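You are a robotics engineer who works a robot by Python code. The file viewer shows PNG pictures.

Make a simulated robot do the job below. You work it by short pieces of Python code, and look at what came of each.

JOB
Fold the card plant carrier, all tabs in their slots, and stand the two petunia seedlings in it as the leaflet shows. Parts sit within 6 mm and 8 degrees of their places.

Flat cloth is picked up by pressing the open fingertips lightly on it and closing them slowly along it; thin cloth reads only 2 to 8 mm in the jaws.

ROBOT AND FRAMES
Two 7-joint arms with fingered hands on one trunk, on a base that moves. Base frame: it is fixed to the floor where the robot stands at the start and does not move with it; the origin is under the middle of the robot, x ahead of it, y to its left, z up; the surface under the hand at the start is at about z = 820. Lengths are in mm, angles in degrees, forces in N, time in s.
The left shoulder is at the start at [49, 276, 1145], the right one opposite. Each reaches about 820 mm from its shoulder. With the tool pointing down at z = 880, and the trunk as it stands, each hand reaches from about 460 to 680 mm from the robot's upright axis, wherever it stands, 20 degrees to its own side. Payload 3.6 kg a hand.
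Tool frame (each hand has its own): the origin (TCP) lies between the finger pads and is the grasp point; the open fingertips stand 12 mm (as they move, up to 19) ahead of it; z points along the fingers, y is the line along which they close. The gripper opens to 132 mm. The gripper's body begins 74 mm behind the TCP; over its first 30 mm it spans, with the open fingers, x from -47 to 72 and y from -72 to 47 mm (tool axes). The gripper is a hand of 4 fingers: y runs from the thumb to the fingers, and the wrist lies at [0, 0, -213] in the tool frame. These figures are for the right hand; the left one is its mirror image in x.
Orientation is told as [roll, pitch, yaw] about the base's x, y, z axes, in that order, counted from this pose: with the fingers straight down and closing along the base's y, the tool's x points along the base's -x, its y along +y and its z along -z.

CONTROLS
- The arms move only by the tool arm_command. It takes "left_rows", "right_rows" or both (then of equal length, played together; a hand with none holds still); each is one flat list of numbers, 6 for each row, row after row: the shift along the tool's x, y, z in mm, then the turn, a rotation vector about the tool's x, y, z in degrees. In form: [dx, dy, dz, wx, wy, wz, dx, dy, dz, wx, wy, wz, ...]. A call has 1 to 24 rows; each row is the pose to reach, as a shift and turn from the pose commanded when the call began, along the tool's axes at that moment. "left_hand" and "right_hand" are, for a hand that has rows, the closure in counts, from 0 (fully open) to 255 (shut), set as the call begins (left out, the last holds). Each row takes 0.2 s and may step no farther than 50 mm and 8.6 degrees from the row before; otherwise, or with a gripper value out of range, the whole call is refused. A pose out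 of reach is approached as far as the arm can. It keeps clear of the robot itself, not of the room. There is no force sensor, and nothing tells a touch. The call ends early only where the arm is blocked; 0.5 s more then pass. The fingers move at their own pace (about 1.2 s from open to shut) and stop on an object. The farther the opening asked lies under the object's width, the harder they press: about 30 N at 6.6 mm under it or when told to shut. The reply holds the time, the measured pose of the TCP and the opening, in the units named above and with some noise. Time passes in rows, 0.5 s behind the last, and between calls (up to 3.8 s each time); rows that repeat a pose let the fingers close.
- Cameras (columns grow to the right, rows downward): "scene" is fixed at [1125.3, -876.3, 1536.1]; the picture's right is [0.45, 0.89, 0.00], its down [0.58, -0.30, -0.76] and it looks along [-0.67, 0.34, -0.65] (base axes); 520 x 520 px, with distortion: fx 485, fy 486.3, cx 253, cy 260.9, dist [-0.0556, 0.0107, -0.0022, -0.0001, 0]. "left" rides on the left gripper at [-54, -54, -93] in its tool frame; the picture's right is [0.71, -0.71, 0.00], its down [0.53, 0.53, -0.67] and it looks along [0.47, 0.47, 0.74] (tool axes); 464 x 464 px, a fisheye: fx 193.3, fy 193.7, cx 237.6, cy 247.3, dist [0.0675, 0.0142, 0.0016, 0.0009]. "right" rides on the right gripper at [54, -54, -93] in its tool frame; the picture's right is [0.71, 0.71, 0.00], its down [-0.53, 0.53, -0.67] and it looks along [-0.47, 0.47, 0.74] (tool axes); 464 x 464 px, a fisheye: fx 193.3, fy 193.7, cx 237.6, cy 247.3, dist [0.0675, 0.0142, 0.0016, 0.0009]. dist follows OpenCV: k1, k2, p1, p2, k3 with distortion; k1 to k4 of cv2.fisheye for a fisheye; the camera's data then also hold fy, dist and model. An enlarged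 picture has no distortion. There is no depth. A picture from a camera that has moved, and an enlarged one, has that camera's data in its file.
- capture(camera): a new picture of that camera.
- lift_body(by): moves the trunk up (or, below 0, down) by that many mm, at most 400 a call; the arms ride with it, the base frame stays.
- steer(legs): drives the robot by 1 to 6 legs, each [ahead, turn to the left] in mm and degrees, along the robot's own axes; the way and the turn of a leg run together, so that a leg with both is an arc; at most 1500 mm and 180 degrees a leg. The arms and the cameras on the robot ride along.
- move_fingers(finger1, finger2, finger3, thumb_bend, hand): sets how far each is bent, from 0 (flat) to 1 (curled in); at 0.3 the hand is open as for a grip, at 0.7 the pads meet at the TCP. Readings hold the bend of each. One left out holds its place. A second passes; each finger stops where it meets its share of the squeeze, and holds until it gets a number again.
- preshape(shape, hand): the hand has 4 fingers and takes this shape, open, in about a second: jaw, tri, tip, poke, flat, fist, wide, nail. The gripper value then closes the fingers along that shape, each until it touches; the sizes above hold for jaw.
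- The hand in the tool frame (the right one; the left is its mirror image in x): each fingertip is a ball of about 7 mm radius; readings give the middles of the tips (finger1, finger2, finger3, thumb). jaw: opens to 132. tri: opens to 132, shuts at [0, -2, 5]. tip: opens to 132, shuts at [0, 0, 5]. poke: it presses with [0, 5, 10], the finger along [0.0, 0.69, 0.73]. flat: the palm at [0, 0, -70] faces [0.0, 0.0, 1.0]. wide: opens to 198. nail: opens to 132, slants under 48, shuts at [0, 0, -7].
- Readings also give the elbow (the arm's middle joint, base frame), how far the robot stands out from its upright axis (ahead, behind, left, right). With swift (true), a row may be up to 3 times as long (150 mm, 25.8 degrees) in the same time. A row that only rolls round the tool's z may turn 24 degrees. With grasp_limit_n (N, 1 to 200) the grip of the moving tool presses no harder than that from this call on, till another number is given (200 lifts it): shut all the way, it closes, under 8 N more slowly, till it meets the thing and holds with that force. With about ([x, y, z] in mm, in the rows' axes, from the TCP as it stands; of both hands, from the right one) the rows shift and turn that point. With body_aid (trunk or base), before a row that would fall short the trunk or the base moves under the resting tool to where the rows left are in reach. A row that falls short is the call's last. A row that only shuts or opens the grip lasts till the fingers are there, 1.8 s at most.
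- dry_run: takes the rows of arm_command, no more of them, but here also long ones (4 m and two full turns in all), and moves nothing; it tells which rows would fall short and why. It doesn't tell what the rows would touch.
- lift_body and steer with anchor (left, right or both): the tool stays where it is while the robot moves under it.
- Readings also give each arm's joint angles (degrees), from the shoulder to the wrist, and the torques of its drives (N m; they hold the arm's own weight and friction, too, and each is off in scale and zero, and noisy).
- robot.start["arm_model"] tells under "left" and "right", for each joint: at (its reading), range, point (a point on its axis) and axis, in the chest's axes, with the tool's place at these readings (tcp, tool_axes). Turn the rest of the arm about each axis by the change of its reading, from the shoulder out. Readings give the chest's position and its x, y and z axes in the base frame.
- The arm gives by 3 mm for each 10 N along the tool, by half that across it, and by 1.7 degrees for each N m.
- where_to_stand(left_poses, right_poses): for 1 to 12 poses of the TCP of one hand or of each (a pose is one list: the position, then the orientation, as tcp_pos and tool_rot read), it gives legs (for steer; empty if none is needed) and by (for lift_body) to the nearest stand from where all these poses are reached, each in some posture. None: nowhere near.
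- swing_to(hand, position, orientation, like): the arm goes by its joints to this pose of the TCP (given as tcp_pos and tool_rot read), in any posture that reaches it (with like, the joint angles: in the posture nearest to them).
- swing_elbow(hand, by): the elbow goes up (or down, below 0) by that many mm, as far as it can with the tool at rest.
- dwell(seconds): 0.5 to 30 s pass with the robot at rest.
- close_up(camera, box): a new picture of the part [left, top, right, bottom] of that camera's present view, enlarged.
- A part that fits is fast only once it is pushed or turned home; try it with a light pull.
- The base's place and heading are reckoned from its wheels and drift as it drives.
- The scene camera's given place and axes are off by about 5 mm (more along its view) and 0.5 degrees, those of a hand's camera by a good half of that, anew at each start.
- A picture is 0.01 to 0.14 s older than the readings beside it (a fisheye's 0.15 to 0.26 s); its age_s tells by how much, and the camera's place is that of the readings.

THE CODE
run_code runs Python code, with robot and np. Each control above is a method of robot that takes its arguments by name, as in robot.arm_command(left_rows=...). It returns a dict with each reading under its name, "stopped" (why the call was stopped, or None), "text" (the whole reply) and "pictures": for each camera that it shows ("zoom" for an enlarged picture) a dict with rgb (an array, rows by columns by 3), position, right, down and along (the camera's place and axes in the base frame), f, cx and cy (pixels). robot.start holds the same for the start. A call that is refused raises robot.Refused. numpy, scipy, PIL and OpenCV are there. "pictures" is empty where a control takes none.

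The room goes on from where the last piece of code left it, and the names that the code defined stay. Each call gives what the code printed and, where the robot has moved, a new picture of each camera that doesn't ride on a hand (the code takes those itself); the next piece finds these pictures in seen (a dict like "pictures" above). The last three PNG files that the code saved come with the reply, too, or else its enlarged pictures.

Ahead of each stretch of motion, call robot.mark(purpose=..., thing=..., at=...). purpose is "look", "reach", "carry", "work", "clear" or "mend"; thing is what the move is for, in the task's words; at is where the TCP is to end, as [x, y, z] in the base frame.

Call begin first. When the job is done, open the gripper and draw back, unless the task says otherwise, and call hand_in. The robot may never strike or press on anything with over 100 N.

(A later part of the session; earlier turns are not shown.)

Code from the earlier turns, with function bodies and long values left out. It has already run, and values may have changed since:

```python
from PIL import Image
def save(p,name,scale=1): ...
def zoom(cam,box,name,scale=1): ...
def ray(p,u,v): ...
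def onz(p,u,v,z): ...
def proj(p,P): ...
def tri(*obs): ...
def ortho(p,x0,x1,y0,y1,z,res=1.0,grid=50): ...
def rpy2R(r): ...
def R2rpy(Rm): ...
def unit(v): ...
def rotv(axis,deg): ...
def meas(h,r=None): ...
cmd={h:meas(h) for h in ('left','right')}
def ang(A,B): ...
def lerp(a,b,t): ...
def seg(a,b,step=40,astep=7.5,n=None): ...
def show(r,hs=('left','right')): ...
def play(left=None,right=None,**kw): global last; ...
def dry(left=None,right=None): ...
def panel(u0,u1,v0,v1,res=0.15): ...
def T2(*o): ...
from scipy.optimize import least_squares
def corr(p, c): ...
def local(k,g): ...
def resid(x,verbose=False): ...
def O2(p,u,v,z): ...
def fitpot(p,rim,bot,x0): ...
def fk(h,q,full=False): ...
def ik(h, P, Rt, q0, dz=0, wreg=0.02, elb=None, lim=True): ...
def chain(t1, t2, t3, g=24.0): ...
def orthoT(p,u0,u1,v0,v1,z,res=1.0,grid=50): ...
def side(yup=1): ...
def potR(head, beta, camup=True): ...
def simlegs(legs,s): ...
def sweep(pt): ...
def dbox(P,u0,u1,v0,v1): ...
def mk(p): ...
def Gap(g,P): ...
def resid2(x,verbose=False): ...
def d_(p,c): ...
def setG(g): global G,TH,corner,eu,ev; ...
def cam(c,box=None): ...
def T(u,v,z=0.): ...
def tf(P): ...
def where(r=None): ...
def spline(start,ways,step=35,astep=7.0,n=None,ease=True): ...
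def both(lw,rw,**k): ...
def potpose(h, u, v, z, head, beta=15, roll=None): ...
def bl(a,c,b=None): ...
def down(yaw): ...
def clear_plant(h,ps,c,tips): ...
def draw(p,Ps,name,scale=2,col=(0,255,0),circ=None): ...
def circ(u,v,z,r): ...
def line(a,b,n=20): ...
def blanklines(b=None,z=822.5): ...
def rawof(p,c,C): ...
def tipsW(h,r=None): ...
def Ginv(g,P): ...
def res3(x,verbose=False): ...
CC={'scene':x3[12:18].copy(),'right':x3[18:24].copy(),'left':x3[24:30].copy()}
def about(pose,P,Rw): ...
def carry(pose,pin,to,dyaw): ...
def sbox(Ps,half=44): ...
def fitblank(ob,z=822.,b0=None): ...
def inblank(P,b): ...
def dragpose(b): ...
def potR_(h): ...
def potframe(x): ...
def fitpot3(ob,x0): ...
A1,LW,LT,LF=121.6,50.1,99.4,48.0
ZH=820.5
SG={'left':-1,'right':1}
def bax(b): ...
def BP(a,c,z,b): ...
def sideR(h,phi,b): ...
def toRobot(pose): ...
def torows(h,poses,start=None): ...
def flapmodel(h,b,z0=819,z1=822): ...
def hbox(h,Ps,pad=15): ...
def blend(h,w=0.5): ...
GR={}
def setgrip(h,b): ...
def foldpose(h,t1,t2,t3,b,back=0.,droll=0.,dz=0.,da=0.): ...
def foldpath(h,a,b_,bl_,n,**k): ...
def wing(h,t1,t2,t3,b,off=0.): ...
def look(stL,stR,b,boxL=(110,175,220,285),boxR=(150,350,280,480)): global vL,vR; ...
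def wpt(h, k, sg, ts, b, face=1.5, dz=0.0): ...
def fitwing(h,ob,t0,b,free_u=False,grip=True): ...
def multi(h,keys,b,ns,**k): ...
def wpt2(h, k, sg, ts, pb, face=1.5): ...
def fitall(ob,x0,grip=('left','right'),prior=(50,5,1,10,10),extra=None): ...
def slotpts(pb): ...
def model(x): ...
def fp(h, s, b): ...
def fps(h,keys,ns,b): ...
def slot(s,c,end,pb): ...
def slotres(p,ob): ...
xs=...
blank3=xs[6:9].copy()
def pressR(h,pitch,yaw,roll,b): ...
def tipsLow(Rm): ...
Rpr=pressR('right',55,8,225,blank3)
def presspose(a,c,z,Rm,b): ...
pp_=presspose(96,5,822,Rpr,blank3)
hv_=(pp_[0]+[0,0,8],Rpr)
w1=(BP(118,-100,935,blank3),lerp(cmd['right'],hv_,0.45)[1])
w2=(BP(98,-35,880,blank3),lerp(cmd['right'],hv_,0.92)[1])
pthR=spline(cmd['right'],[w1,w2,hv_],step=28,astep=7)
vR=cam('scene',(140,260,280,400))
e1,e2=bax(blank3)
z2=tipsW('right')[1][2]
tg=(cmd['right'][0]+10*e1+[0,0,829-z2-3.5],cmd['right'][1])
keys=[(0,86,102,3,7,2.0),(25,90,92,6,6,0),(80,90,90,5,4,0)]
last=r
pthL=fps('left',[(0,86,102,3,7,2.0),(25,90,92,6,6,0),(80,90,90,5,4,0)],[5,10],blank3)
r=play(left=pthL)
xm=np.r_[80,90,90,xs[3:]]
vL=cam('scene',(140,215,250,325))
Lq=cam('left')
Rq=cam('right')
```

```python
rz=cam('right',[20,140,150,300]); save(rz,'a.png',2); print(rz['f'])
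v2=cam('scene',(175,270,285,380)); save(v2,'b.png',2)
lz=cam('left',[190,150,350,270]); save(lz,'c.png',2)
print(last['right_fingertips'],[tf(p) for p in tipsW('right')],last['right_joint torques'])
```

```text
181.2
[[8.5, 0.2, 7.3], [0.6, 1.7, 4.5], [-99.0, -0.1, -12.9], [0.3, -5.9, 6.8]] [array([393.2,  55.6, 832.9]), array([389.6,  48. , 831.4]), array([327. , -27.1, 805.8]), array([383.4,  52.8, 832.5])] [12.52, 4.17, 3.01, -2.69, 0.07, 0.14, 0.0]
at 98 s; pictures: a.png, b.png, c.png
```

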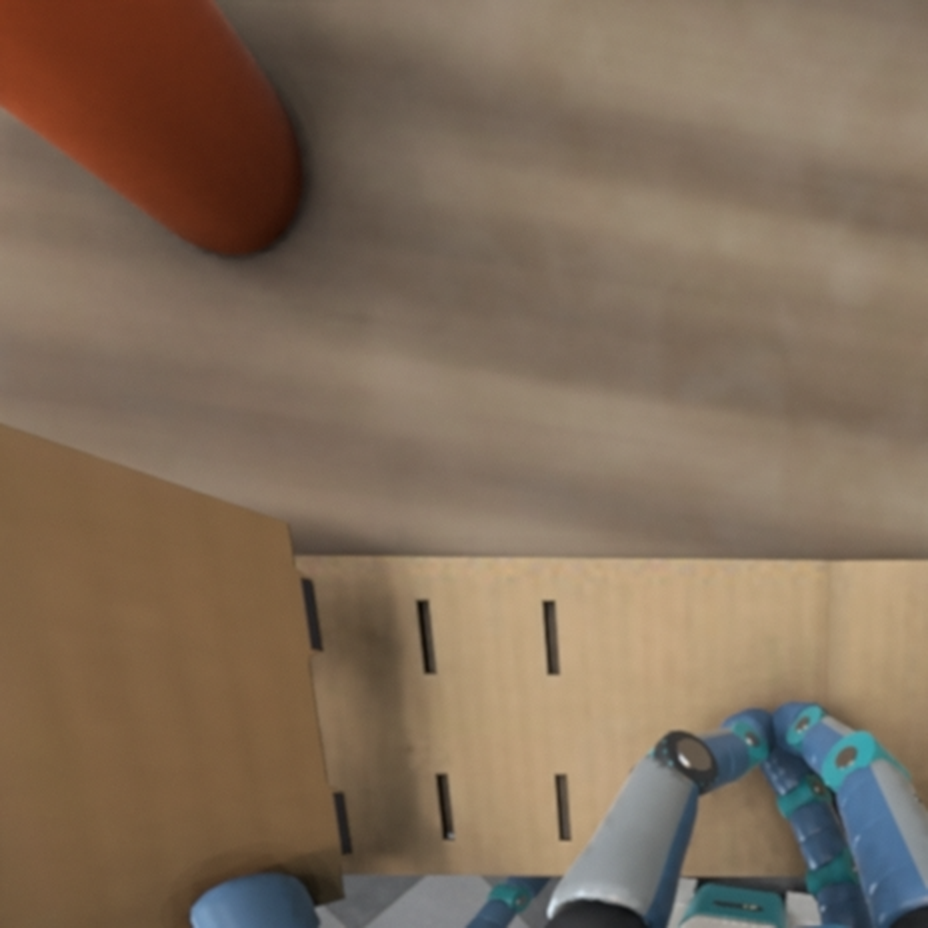

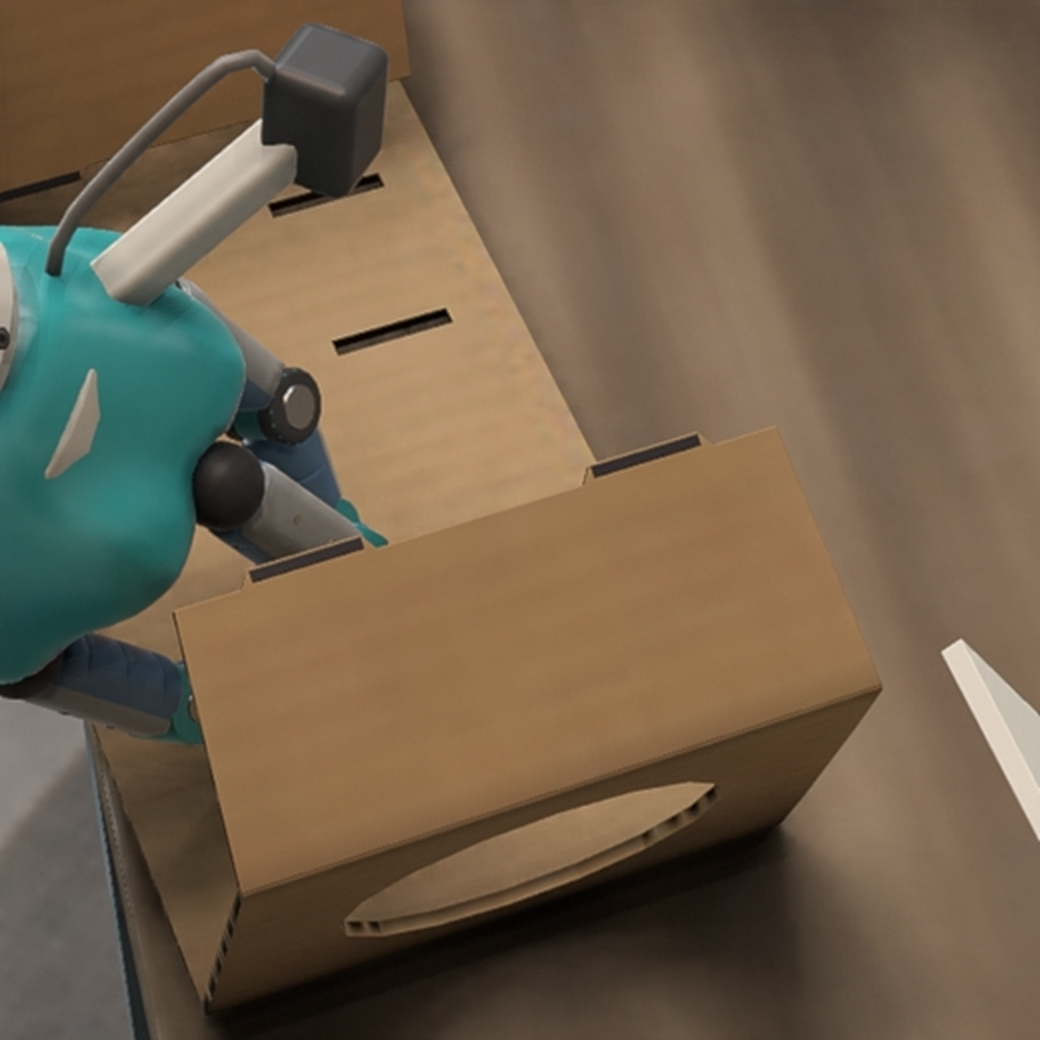

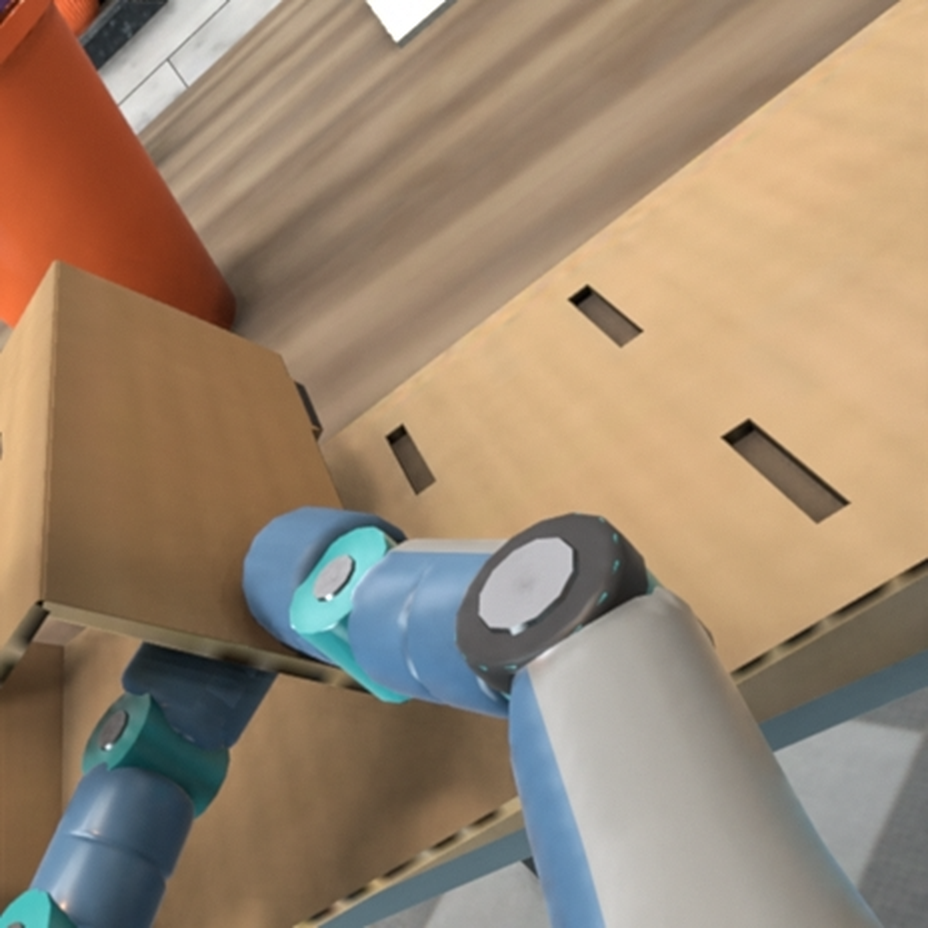

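```python
def fitstate(ob,sl,x0,grip=(),prior=(50,50,30,1.5,0.7),camsd=(2.5,0.3),angsd=60,verbose=True):
    x0=np.r_[np.array(x0,float),np.zeros(12)]
    def f(x):
        ts={'left':x[:3],'right':x[3:6]}; r=[]; cc={}
        def er(p,P,u,v):
            if id(p) not in cc: cc[id(p)]=p if p['name']=='scene' else corr(p,x[11:17] if p['name']=='left' else x[17:23])
            q=cc[id(p)]; o,d=ray(q,(u-.5)/2,(v-.5)/2); w=P-o; e=w-(w@d)*d; a=unit(np.cross(d,q['down'])); return np.array([e@a,e@np.cross(d,a)])/0.5
        for p,h,k,sg,fc,u,v in ob: r.append(er(p,wpt2(h,k,sg,ts[h],x[6:11],fc),u,v))
        for p,s,c,e,u,v in sl: r.append(er(p,slot(s,c,e,x[6:11]),u,v))
        f.n=2*len(r)
        for h in grip:
            t=tipsW(h); e1,e2=bax(x[6:9]); C=BP(0,0,ZH,x[6:9]); q=inblank(C+rotv(e1,-x[9])@((t[1]+t[3])/2-[0,0,x[10]]-C),x[6:9]); g=chain(*ts[h],GR[h]['g'])[2]
            r.append([(abs(q[0])-g[0])/3,(q[2]-ZH-g[1])/3])
        r.append((x[6:9]-x0[6:9])/prior[:3]); r.append(x[9:11]/prior[3:]); r.append((x[:6]-x0[:6])/angsd); r.append(x[11:]/np.tile([camsd[0]]*3+[camsd[1]]*3,2))
        return np.concatenate(r)
    s=least_squares(f,x0); x=s.x
    print('left',x[:3],round(x[:3].sum(),1),'right',x[3:6],round(x[3:6].sum(),1),'base u,v,yaw,tilt,dz',x[6:11]); print('cam shifts',x[11:17],x[17:])
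    if verbose: print('res mm',s.fun[:f.n]*0.5)
    for h,ts in (('left',x[:3]),('right',x[3:6])):
        tip=chain(*ts,LF+3.3)[2]; t=tipsW(h)
        print(h,'tab tip: off slot (outward +)',round(tip[0]-22.3,1),'above base top',round(tip[1]-1.5,1),'| pinch',inblank((t[1]+t[3])/2,x[6:9]),'model grip',chain(*ts,GR[h]['g'])[2]+[0,ZH])
    return x[:11],x[11:17],x[17:]
ob=[(rz,'left',4,1,-1.5,287,522),(rz,'left',4,-1,-1.5,343,896),(rz,'right',1,1,1.5,829,560),
    (lz,'left',3,1,-2,57,261),(lz,'left',3,-1,-2,42,601),(lz,'left',4,1,-1.5,281,352),
    (vL,'left',2,1,-2,583,205),(vL,'left',3,1,-2,713,380),(vL,'left',3,-1,-2,194,521),(vL,'left',4,1,-1.5,738,594),
    (v2,'right',4,-1,-1.5,175,613),(v2,'right',4,1,-1.5,776,427),(v2,'right',3,-1,-2,241,894),(v2,'right',3,1,-2,881,687),(v2,'right',2,-1,-1.8,207,1012),(v2,'right',2,1,-1.8,782,822)]
sl=[(rz,-1,1,1,422,600),(rz,-1,1,0,430,674),(rz,-1,-1,0,442,773),(rz,-1,-1,1,449,840),(rz,1,1,1,549,600),(rz,1,1,0,554,674),(rz,1,-1,0,561,774),(rz,1,-1,1,565,840),
    (lz,-1,1,1,394,430),(lz,-1,1,0,426,487),(lz,1,1,1,578,292),(lz,1,1,0,632,339),(lz,1,-1,0,736,428),(lz,1,-1,1,833,512),
    (v2,1,1,0,335,348),(v2,1,1,1,449,315),(v2,-1,1,0,271,210),(v2,-1,1,1,381,180)]
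xs,dL,dR=fitstate(ob,sl,[80,90,90,1,63,90,280,44,8,0,0],grip=('left',))
```

```text
left [ 59.9 105.   82.2] 247.1 right [ 5.7 58.  87.1] 150.8 base u,v,yaw,tilt,dz [286.7  45.2   7.3   0.3  -1.5]
cam shifts [-1.7 -2.9 -0.3 -0.4 -0.1 -0.5] [-4.2 -2.5  0.7  0.2  0.1 -0.2]
res mm [-2.3  0.4 -2.4 -0.7 -0.3  0.3 -0.   1.  -0.1  0.2 -0.6 -1.7  0.2 -0.3 -0.1  1.7  0.9  2.1 -0.6  1.8  0.8  0.4  0.6  0.5 -0.3 -0.9 -0.6 -0.1  0.2 -0.4  0.1
  0.3  0.6  0.3  0.6  0.5  0.8 -0.6  0.8 -0.1  0.6  0.1  0.6  0.3  0.5 -0.3  0.4 -0.2  0.  -0.9 -0.  -1.1  0.6  1.1  0.4  1.  -0.   0.4 -0.3  0.1 -0.5 -1.2
 -0.1 -1.2 -0.3 -1.3 -0.1 -1. ]
left tab tip: off slot (outward +) 8.5 above base top 20.6 | pinch [-41.2 -46.3 860.4] model grip [ 39.9 864.2]
right tab tip: off slot (outward +) 148.4 above base top 117.6 | pinch [ 99.6  -7.5 831.9] model grip [190.6 928.5]
at 98 s; pictures: none, as the robot has not moved
```

```python
CC['right']=CC['right']+np.r_[dR[:3]*0.85,dR[3:]*0.5]
blank4=xs[6:9].copy(); e1,e2=bax(blank4)
def movepinch(h,to,droll=0.,dyaw=0.,dpitch=0.,b=None):
    # shift the measured pinch point to (along, across, z) of the base; turn about the pinch
    b=blank4 if b is None else b; e1,e2=bax(b); t=tipsW(h); now=(t[1]+t[3])/2; q=inblank(now,b)
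    to=[q[i] if to[i] is None else to[i] for i in range(3)]
    Rw=rotv([0,0,1],dyaw)@rotv(e1,-dpitch)@rotv(cmd[h][1][:,2],-SG[h]*droll); p=about(cmd[h],now,Rw)
    return p[0]+BP(*to,b)-now,p[1]
tgL=movepinch('left',[-24,None,851],droll=13)
midL=movepinch('left',[-29,None,858],droll=8)
tgR=(cmd['right'][0]+[0,0,-3],cmd['right'][1])
pl_=[cmd['left']]+spline(cmd['left'],[midL,tgL],step=6,astep=4); pr_=[tgR]*len(pl_)
dry(left=pl_,right=pr_)
```

```text
every row is in reach
left fingertips at the last pose, as now bent (base frame): [[450.0, -723.0, 953.0], [432.0, -702.0, 850.0], [419.0, -731.0, 748.0], [444.0, -707.0, 848.0]]
right fingertips at the last pose, as now bent (base frame): [[570.0, -673.0, 827.0], [565.0, -680.0, 826.0], [488.0, -739.0, 800.0], [560.0, -673.0, 827.0]]
at 98 s; pictures: scene
```

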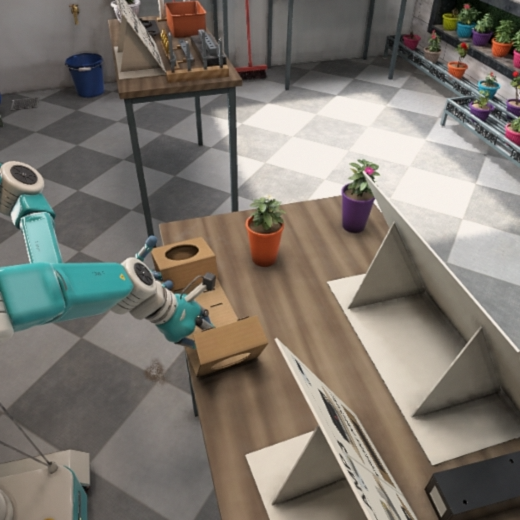

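```python
r=play(left=pl_+[pl_[-1]],right=pr_+[tgR])
print(r['left_fingertips'],r['right_fingertips'],r['right_joint torques'],r['left_joint torques'])
rz=cam('right',[40,160,140,290]); save(rz,'a.png',2)
vL=cam('scene',(140,220,250,330)); save(vL,'b.png',2)
lz=cam('left',[190,140,340,260]); save(lz,'c.png',2)
```

```text
t 100.5 stopped None
left [ 437.5 -709.6  848.8] [ 63.4 -81.3  13.4] err [-2.4 -0.9 -0.5] 0.2 gap 91.3 q [  60.9   26.4  -91.9   91.5  -27.8  -83.8 -165.3]
right [ 564.4 -679.4  835.4] [ -26.5   24.1 -145.8] err [0.7 1.6 4.8] 0.4 gap 0.0 q [ 102.9   14.  -123.7   65.4   79.5  -33.7 -142.5]
[[-103.7, 0.0, -18.3], [0.2, 8.9, 4.7], [103.8, 0.1, -17.9], [-0.2, -4.8, 4.5]] [[8.5, 0.2, 7.3], [0.6, 1.7, 4.5], [-99.0, -0.1, -12.9], [0.3, -5.9, 6.8]] [10.72, 3.16, 2.35, -1.89, 0.22, 0.28, -0.01] [10.39, 1.71, 5.92, -0.31, -0.6, -0.15, 0.04]
at 100 s; pictures: scene, a.png, b.png, c.png
```

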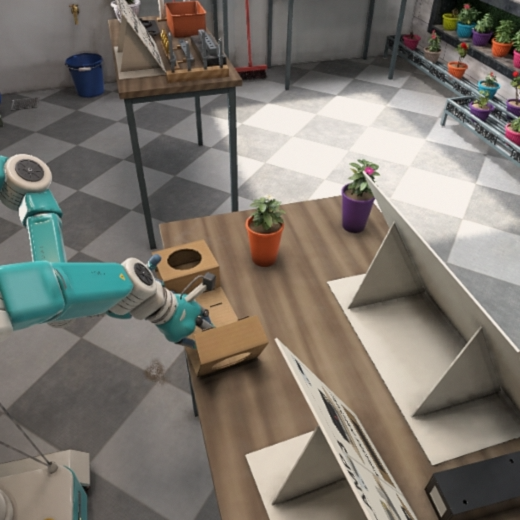

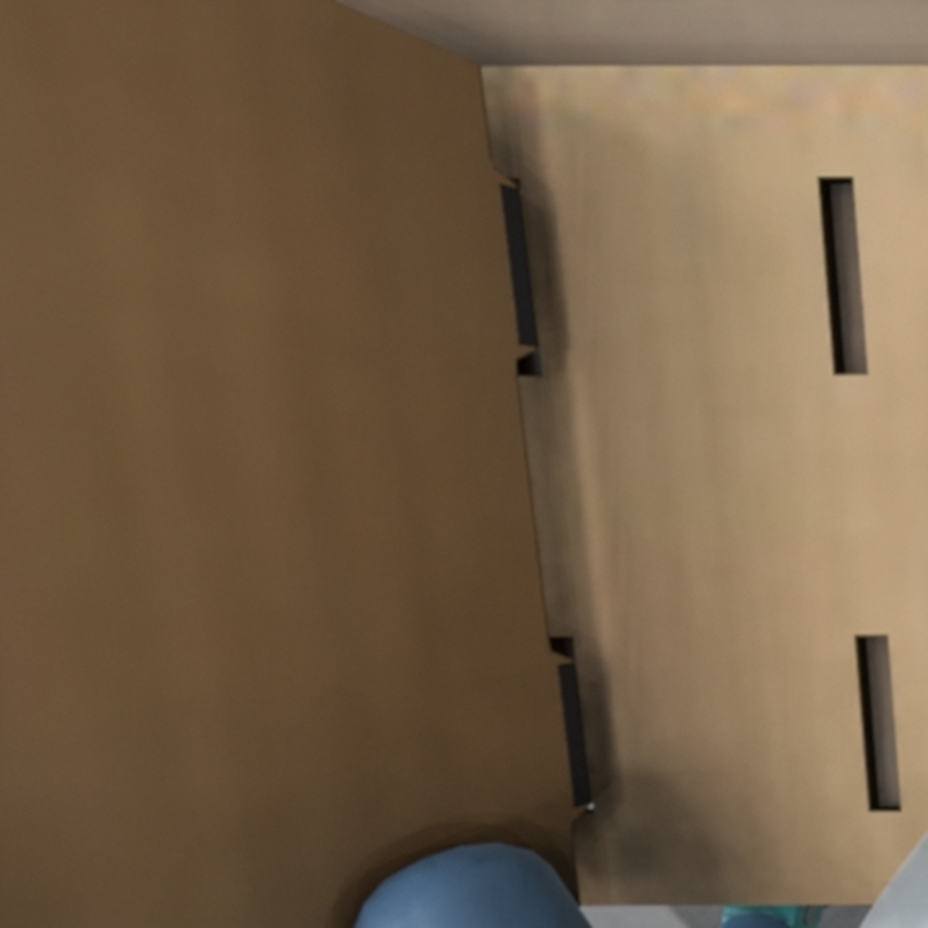

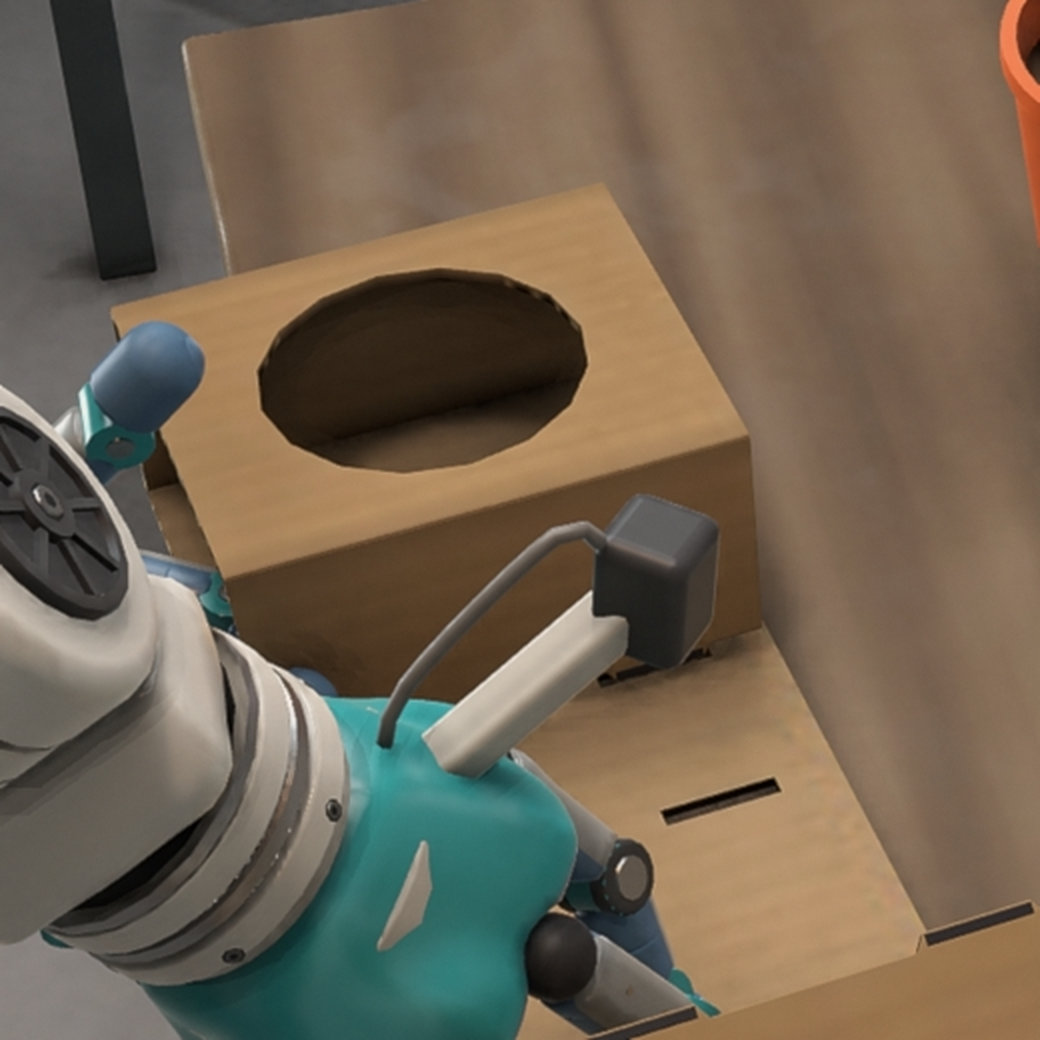

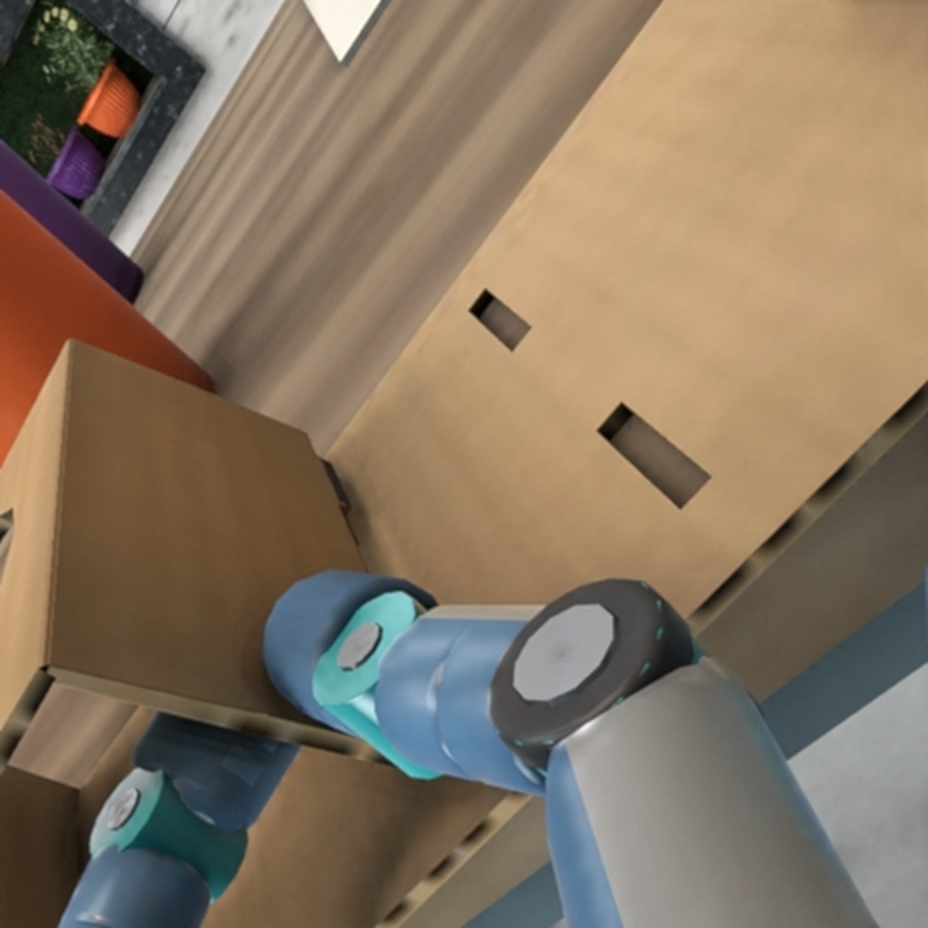

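```python
ob=[(rz,'left',4,1,-1.5,481,65),(lz,'left',3,1,-2,71,340),(lz,'left',3,-1,-2,48,668),(lz,'left',4,1,-1.5,309,432),
    (vL,'left',2,1,-2,603,182),(vL,'left',2,-1,-2,110,307),(vL,'left',3,1,-2,749,434),(vL,'left',3,-1,-2,225,578),(vL,'left',4,1,-1.5,762,628),(vL,'left',1,-1,2,150,488)]
sl=[(rz,1,1,1,836,178),(rz,1,1,0,851,374),(rz,1,-1,0,872,636),(rz,1,-1,1,886,810),(rz,-1,1,0,527,375),(rz,-1,-1,0,559,637),
    (lz,1,1,1,477,300),(lz,1,1,0,522,339),(lz,1,-1,0,610,417),(lz,1,-1,1,696,492),(vL,1,1,0,664,817),(vL,1,1,1,778,784)]
xs,dL,dR=fitstate(ob,sl,[85,95,88,1.5,62.7,90,*blank4,0,0],grip=('left',))
def tabs(h,x):
    out=[]; ts=x[:3] if h=='left' else x[3:6]; pb=x[6:11]; b=pb[:3]; e1,e2=bax(b); C=BP(0,0,ZH,b); a=np.radians(sum(ts)); nrm=np.array([-np.sin(a),np.cos(a)])
    for c in (1,-1):
        P=[]
        for g,cc in ((LF,18.7),(LF+3.3,20.7),(LF+3.3,41.5),(LF,43.5)):
            q=chain(*ts,g)[2]-1.5*nrm; P.append(C+rotv(e1,pb[3])@(BP(SG[h]*q[0],c*cc,ZH+q[1],b)-C)+[0,0,pb[4]])
        out.append(np.array(P))
    return out
draw(corr(rz,dR),slotpts(xs[6:])+tabs('left',xs),'a.png')
lz2=cam('left',[228,175,268,215]); draw(corr(lz2,dL),slotpts(xs[6:])+tabs('left',xs),'b.png'); save(lz2,'c.png',2)
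```

```text
left [83.2 93.7 80.6] 257.5 right [ 1.5 62.7 90. ] 154.2 base u,v,yaw,tilt,dz [285.6  45.    7.4   0.3  -0.4]
cam shifts [-0.2  0.8  0.  -0.1 -0.3  0.3] [-1.1 -1.1 -1.7 -0.1 -0.1  0.1]
res mm [-0.3 -0.2  0.2  0.5 -0.   0.6  0.1 -0.4  0.2  0.8 -0.   0.7  0.   0.1  0.4  0.1 -0.3 -0.4  0.  -0.8 -0.  -0.1 -0.   0.4  0.1 -0.3  0.2  0.1  0.1  0.4  0.2
 -0.3  0.1  0.   0.1 -0.1 -0.1 -0.3 -0.1 -0.4 -0.3 -0.2  0.1 -0.2]
left tab tip: off slot (outward +) -5.1 above base top 3.5 | pinch [-23.3 -47.5 848.8] model grip [ 22.3 848.4]
right tab tip: off slot (outward +) 146.5 above base top 111.6 | pinch [100.8  -6.8 831.8] model grip [189.3 923.7]
at 100 s; pictures: a.png, b.png, c.png
```

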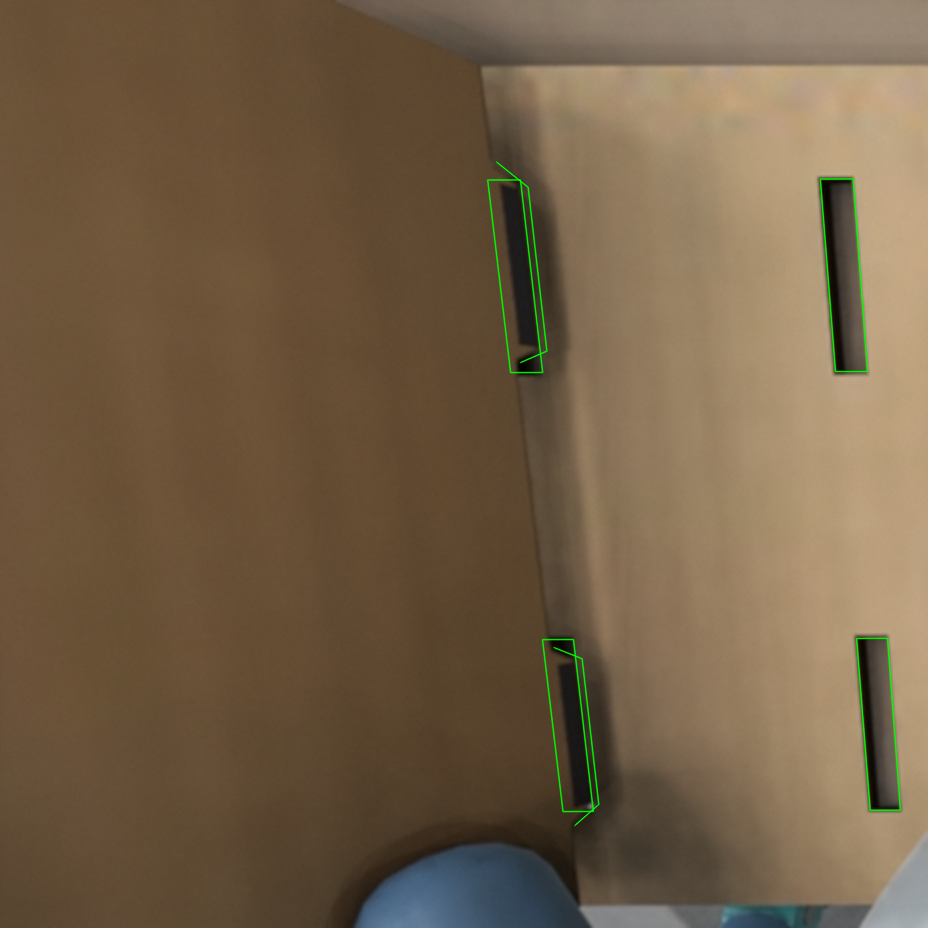

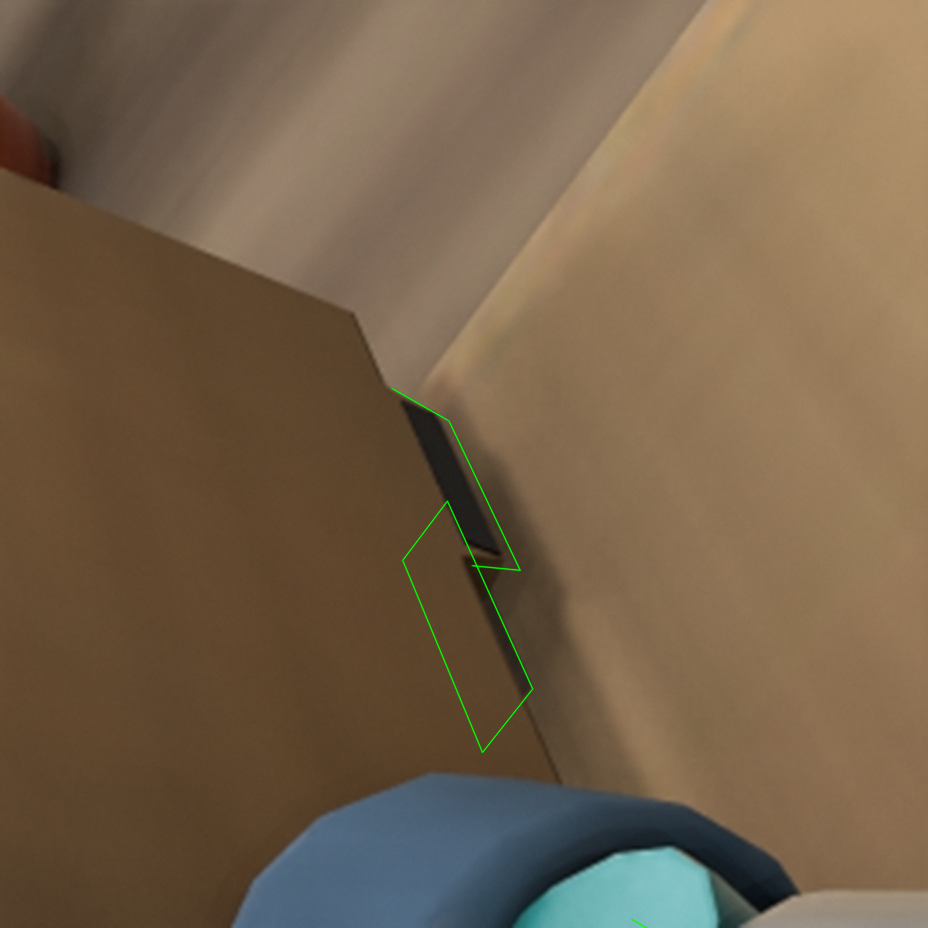

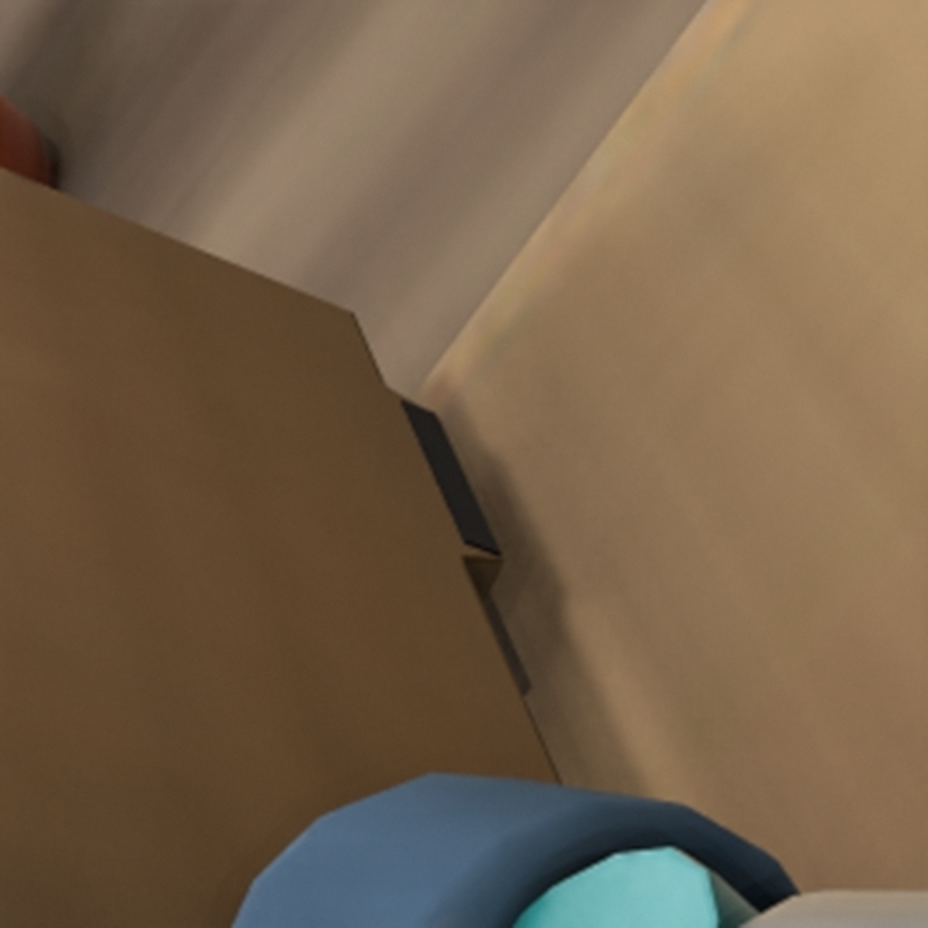

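```python
blank4=xs[6:9].copy()
tgL=movepinch('left',[-23.8,None,847.0],droll=14)
pl_=seg(cmd['left'],tgL,n=4); pl_+=[pl_[-1]]
d=dry(left=pl_)
assert 'every row' in d['text']
r=play(left=pl_)
print(r['left_fingertips'],r['left_joint torques'],inblank((tipsW('left')[1]+tipsW('left')[3])/2,blank4))
rz=cam('right',[40,160,140,290]); save(rz,'a.png',2)
vL=cam('scene',(140,220,250,330)); save(vL,'b.png',2)
lz=cam('left',[190,130,340,260]); save(lz,'c.png',2)
```

```text
every row is in reach
left fingertips at the last pose, as now bent (base frame): [[473.0, -729.0, 944.0], [432.0, -703.0, 849.0], [394.0, -725.0, 751.0], [443.0, -707.0, 844.0]]
t 101.8 stopped None
left [ 437.3 -709.7  845.8] [ 79.4 -67.4  -3.1] err [-2.1 -1.  -0.7] 0.3 gap 91.3 q [  69.7   24.9 -103.6   90.9  -19.6  -87.7 -169.9]
[[-103.7, 0.0, -18.3], [-0.6, 7.4, 5.8], [103.8, 0.1, -17.9], [-0.2, -4.8, 4.5]] [11.74, 2.34, 6.03, -0.9, -0.52, -0.3, -0.01] [-22.5 -47.1 846.3]
at 102 s; pictures: scene, a.png, b.png, c.png
```

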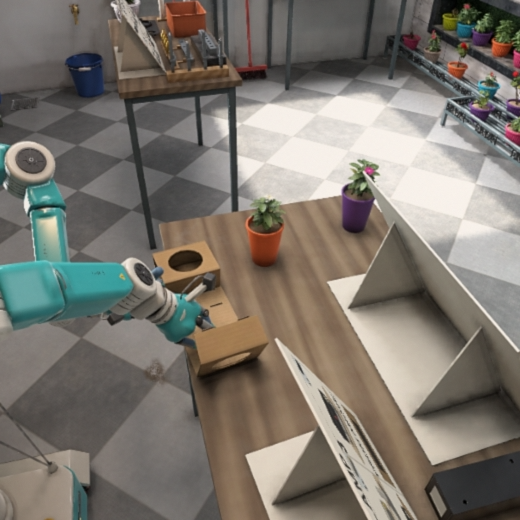

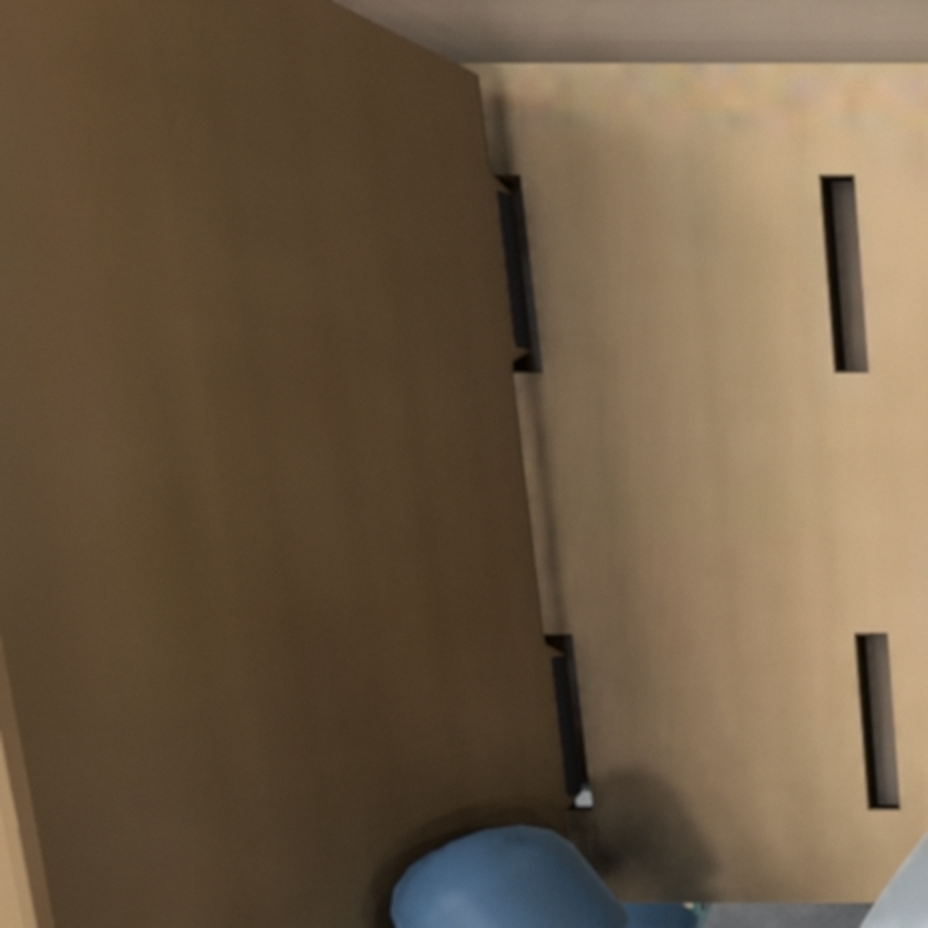

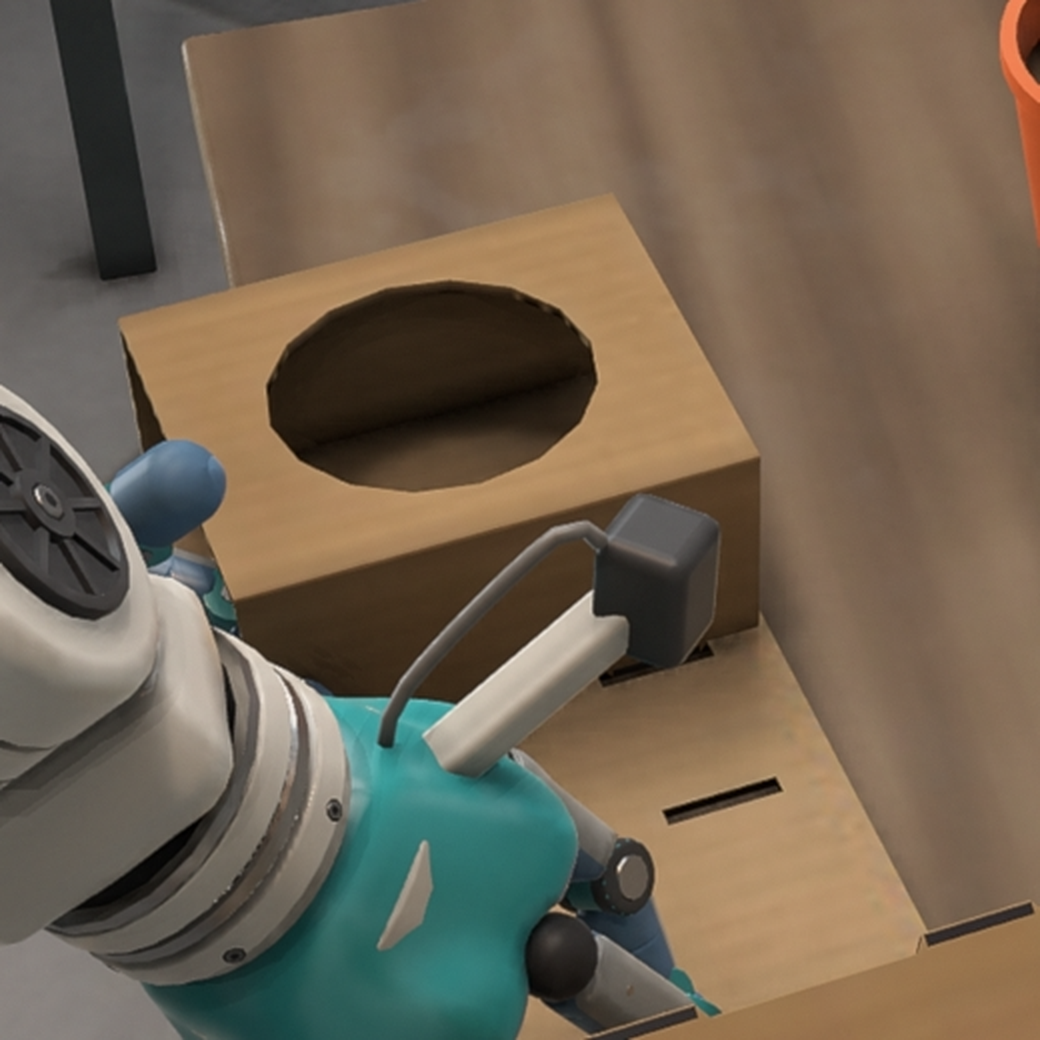

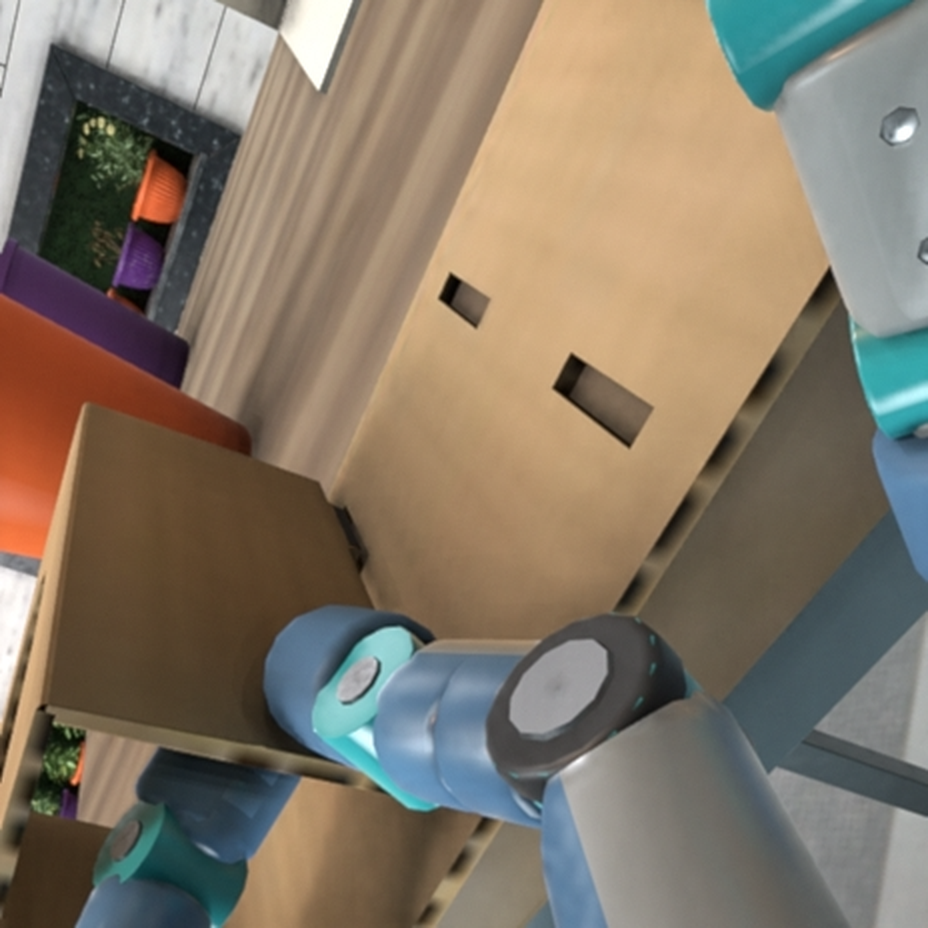

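```python
import inspect
print(blank4, xs)
show(last)
```

```text
[285.6  45.    7.4] [ 83.2  93.7  80.6   1.5  62.7  90.  285.6  45.    7.4   0.3  -0.4]
t 101.8 stopped None
left [ 437.3 -709.7  845.8] [ 79.4 -67.4  -3.1] err [-2.1 -1.  -0.7] 0.3 gap 91.3 q [  69.7   24.9 -103.6   90.9  -19.6  -87.7 -169.9]
right [ 564.3 -679.2  835.3] [ -26.5   24.1 -145.8] err [0.6 1.8 4.7] 0.4 gap 0.0 q [ 102.7   13.9 -123.8   65.2   79.4  -33.6 -142.5]
at 102 s; pictures: none, as the robot has not moved
```

```python
pr=cam('right',[40,160,140,290]); save(pr,'a.png') if False else None
pr0=cam('right'); pl0=cam('left'); ps=cam('scene')
from PIL import Image
Image.fromarray(pr['rgb']).save('a.png')
Image.fromarray(np.hstack([pl0['rgb'],pr0['rgb']])).resize((1856,928)).save('b.png')
Image.fromarray(ps['rgb']).resize((1040,1040)).save('c.png')
```

```text
at 102 s; pictures: a.png, b.png, c.png
```

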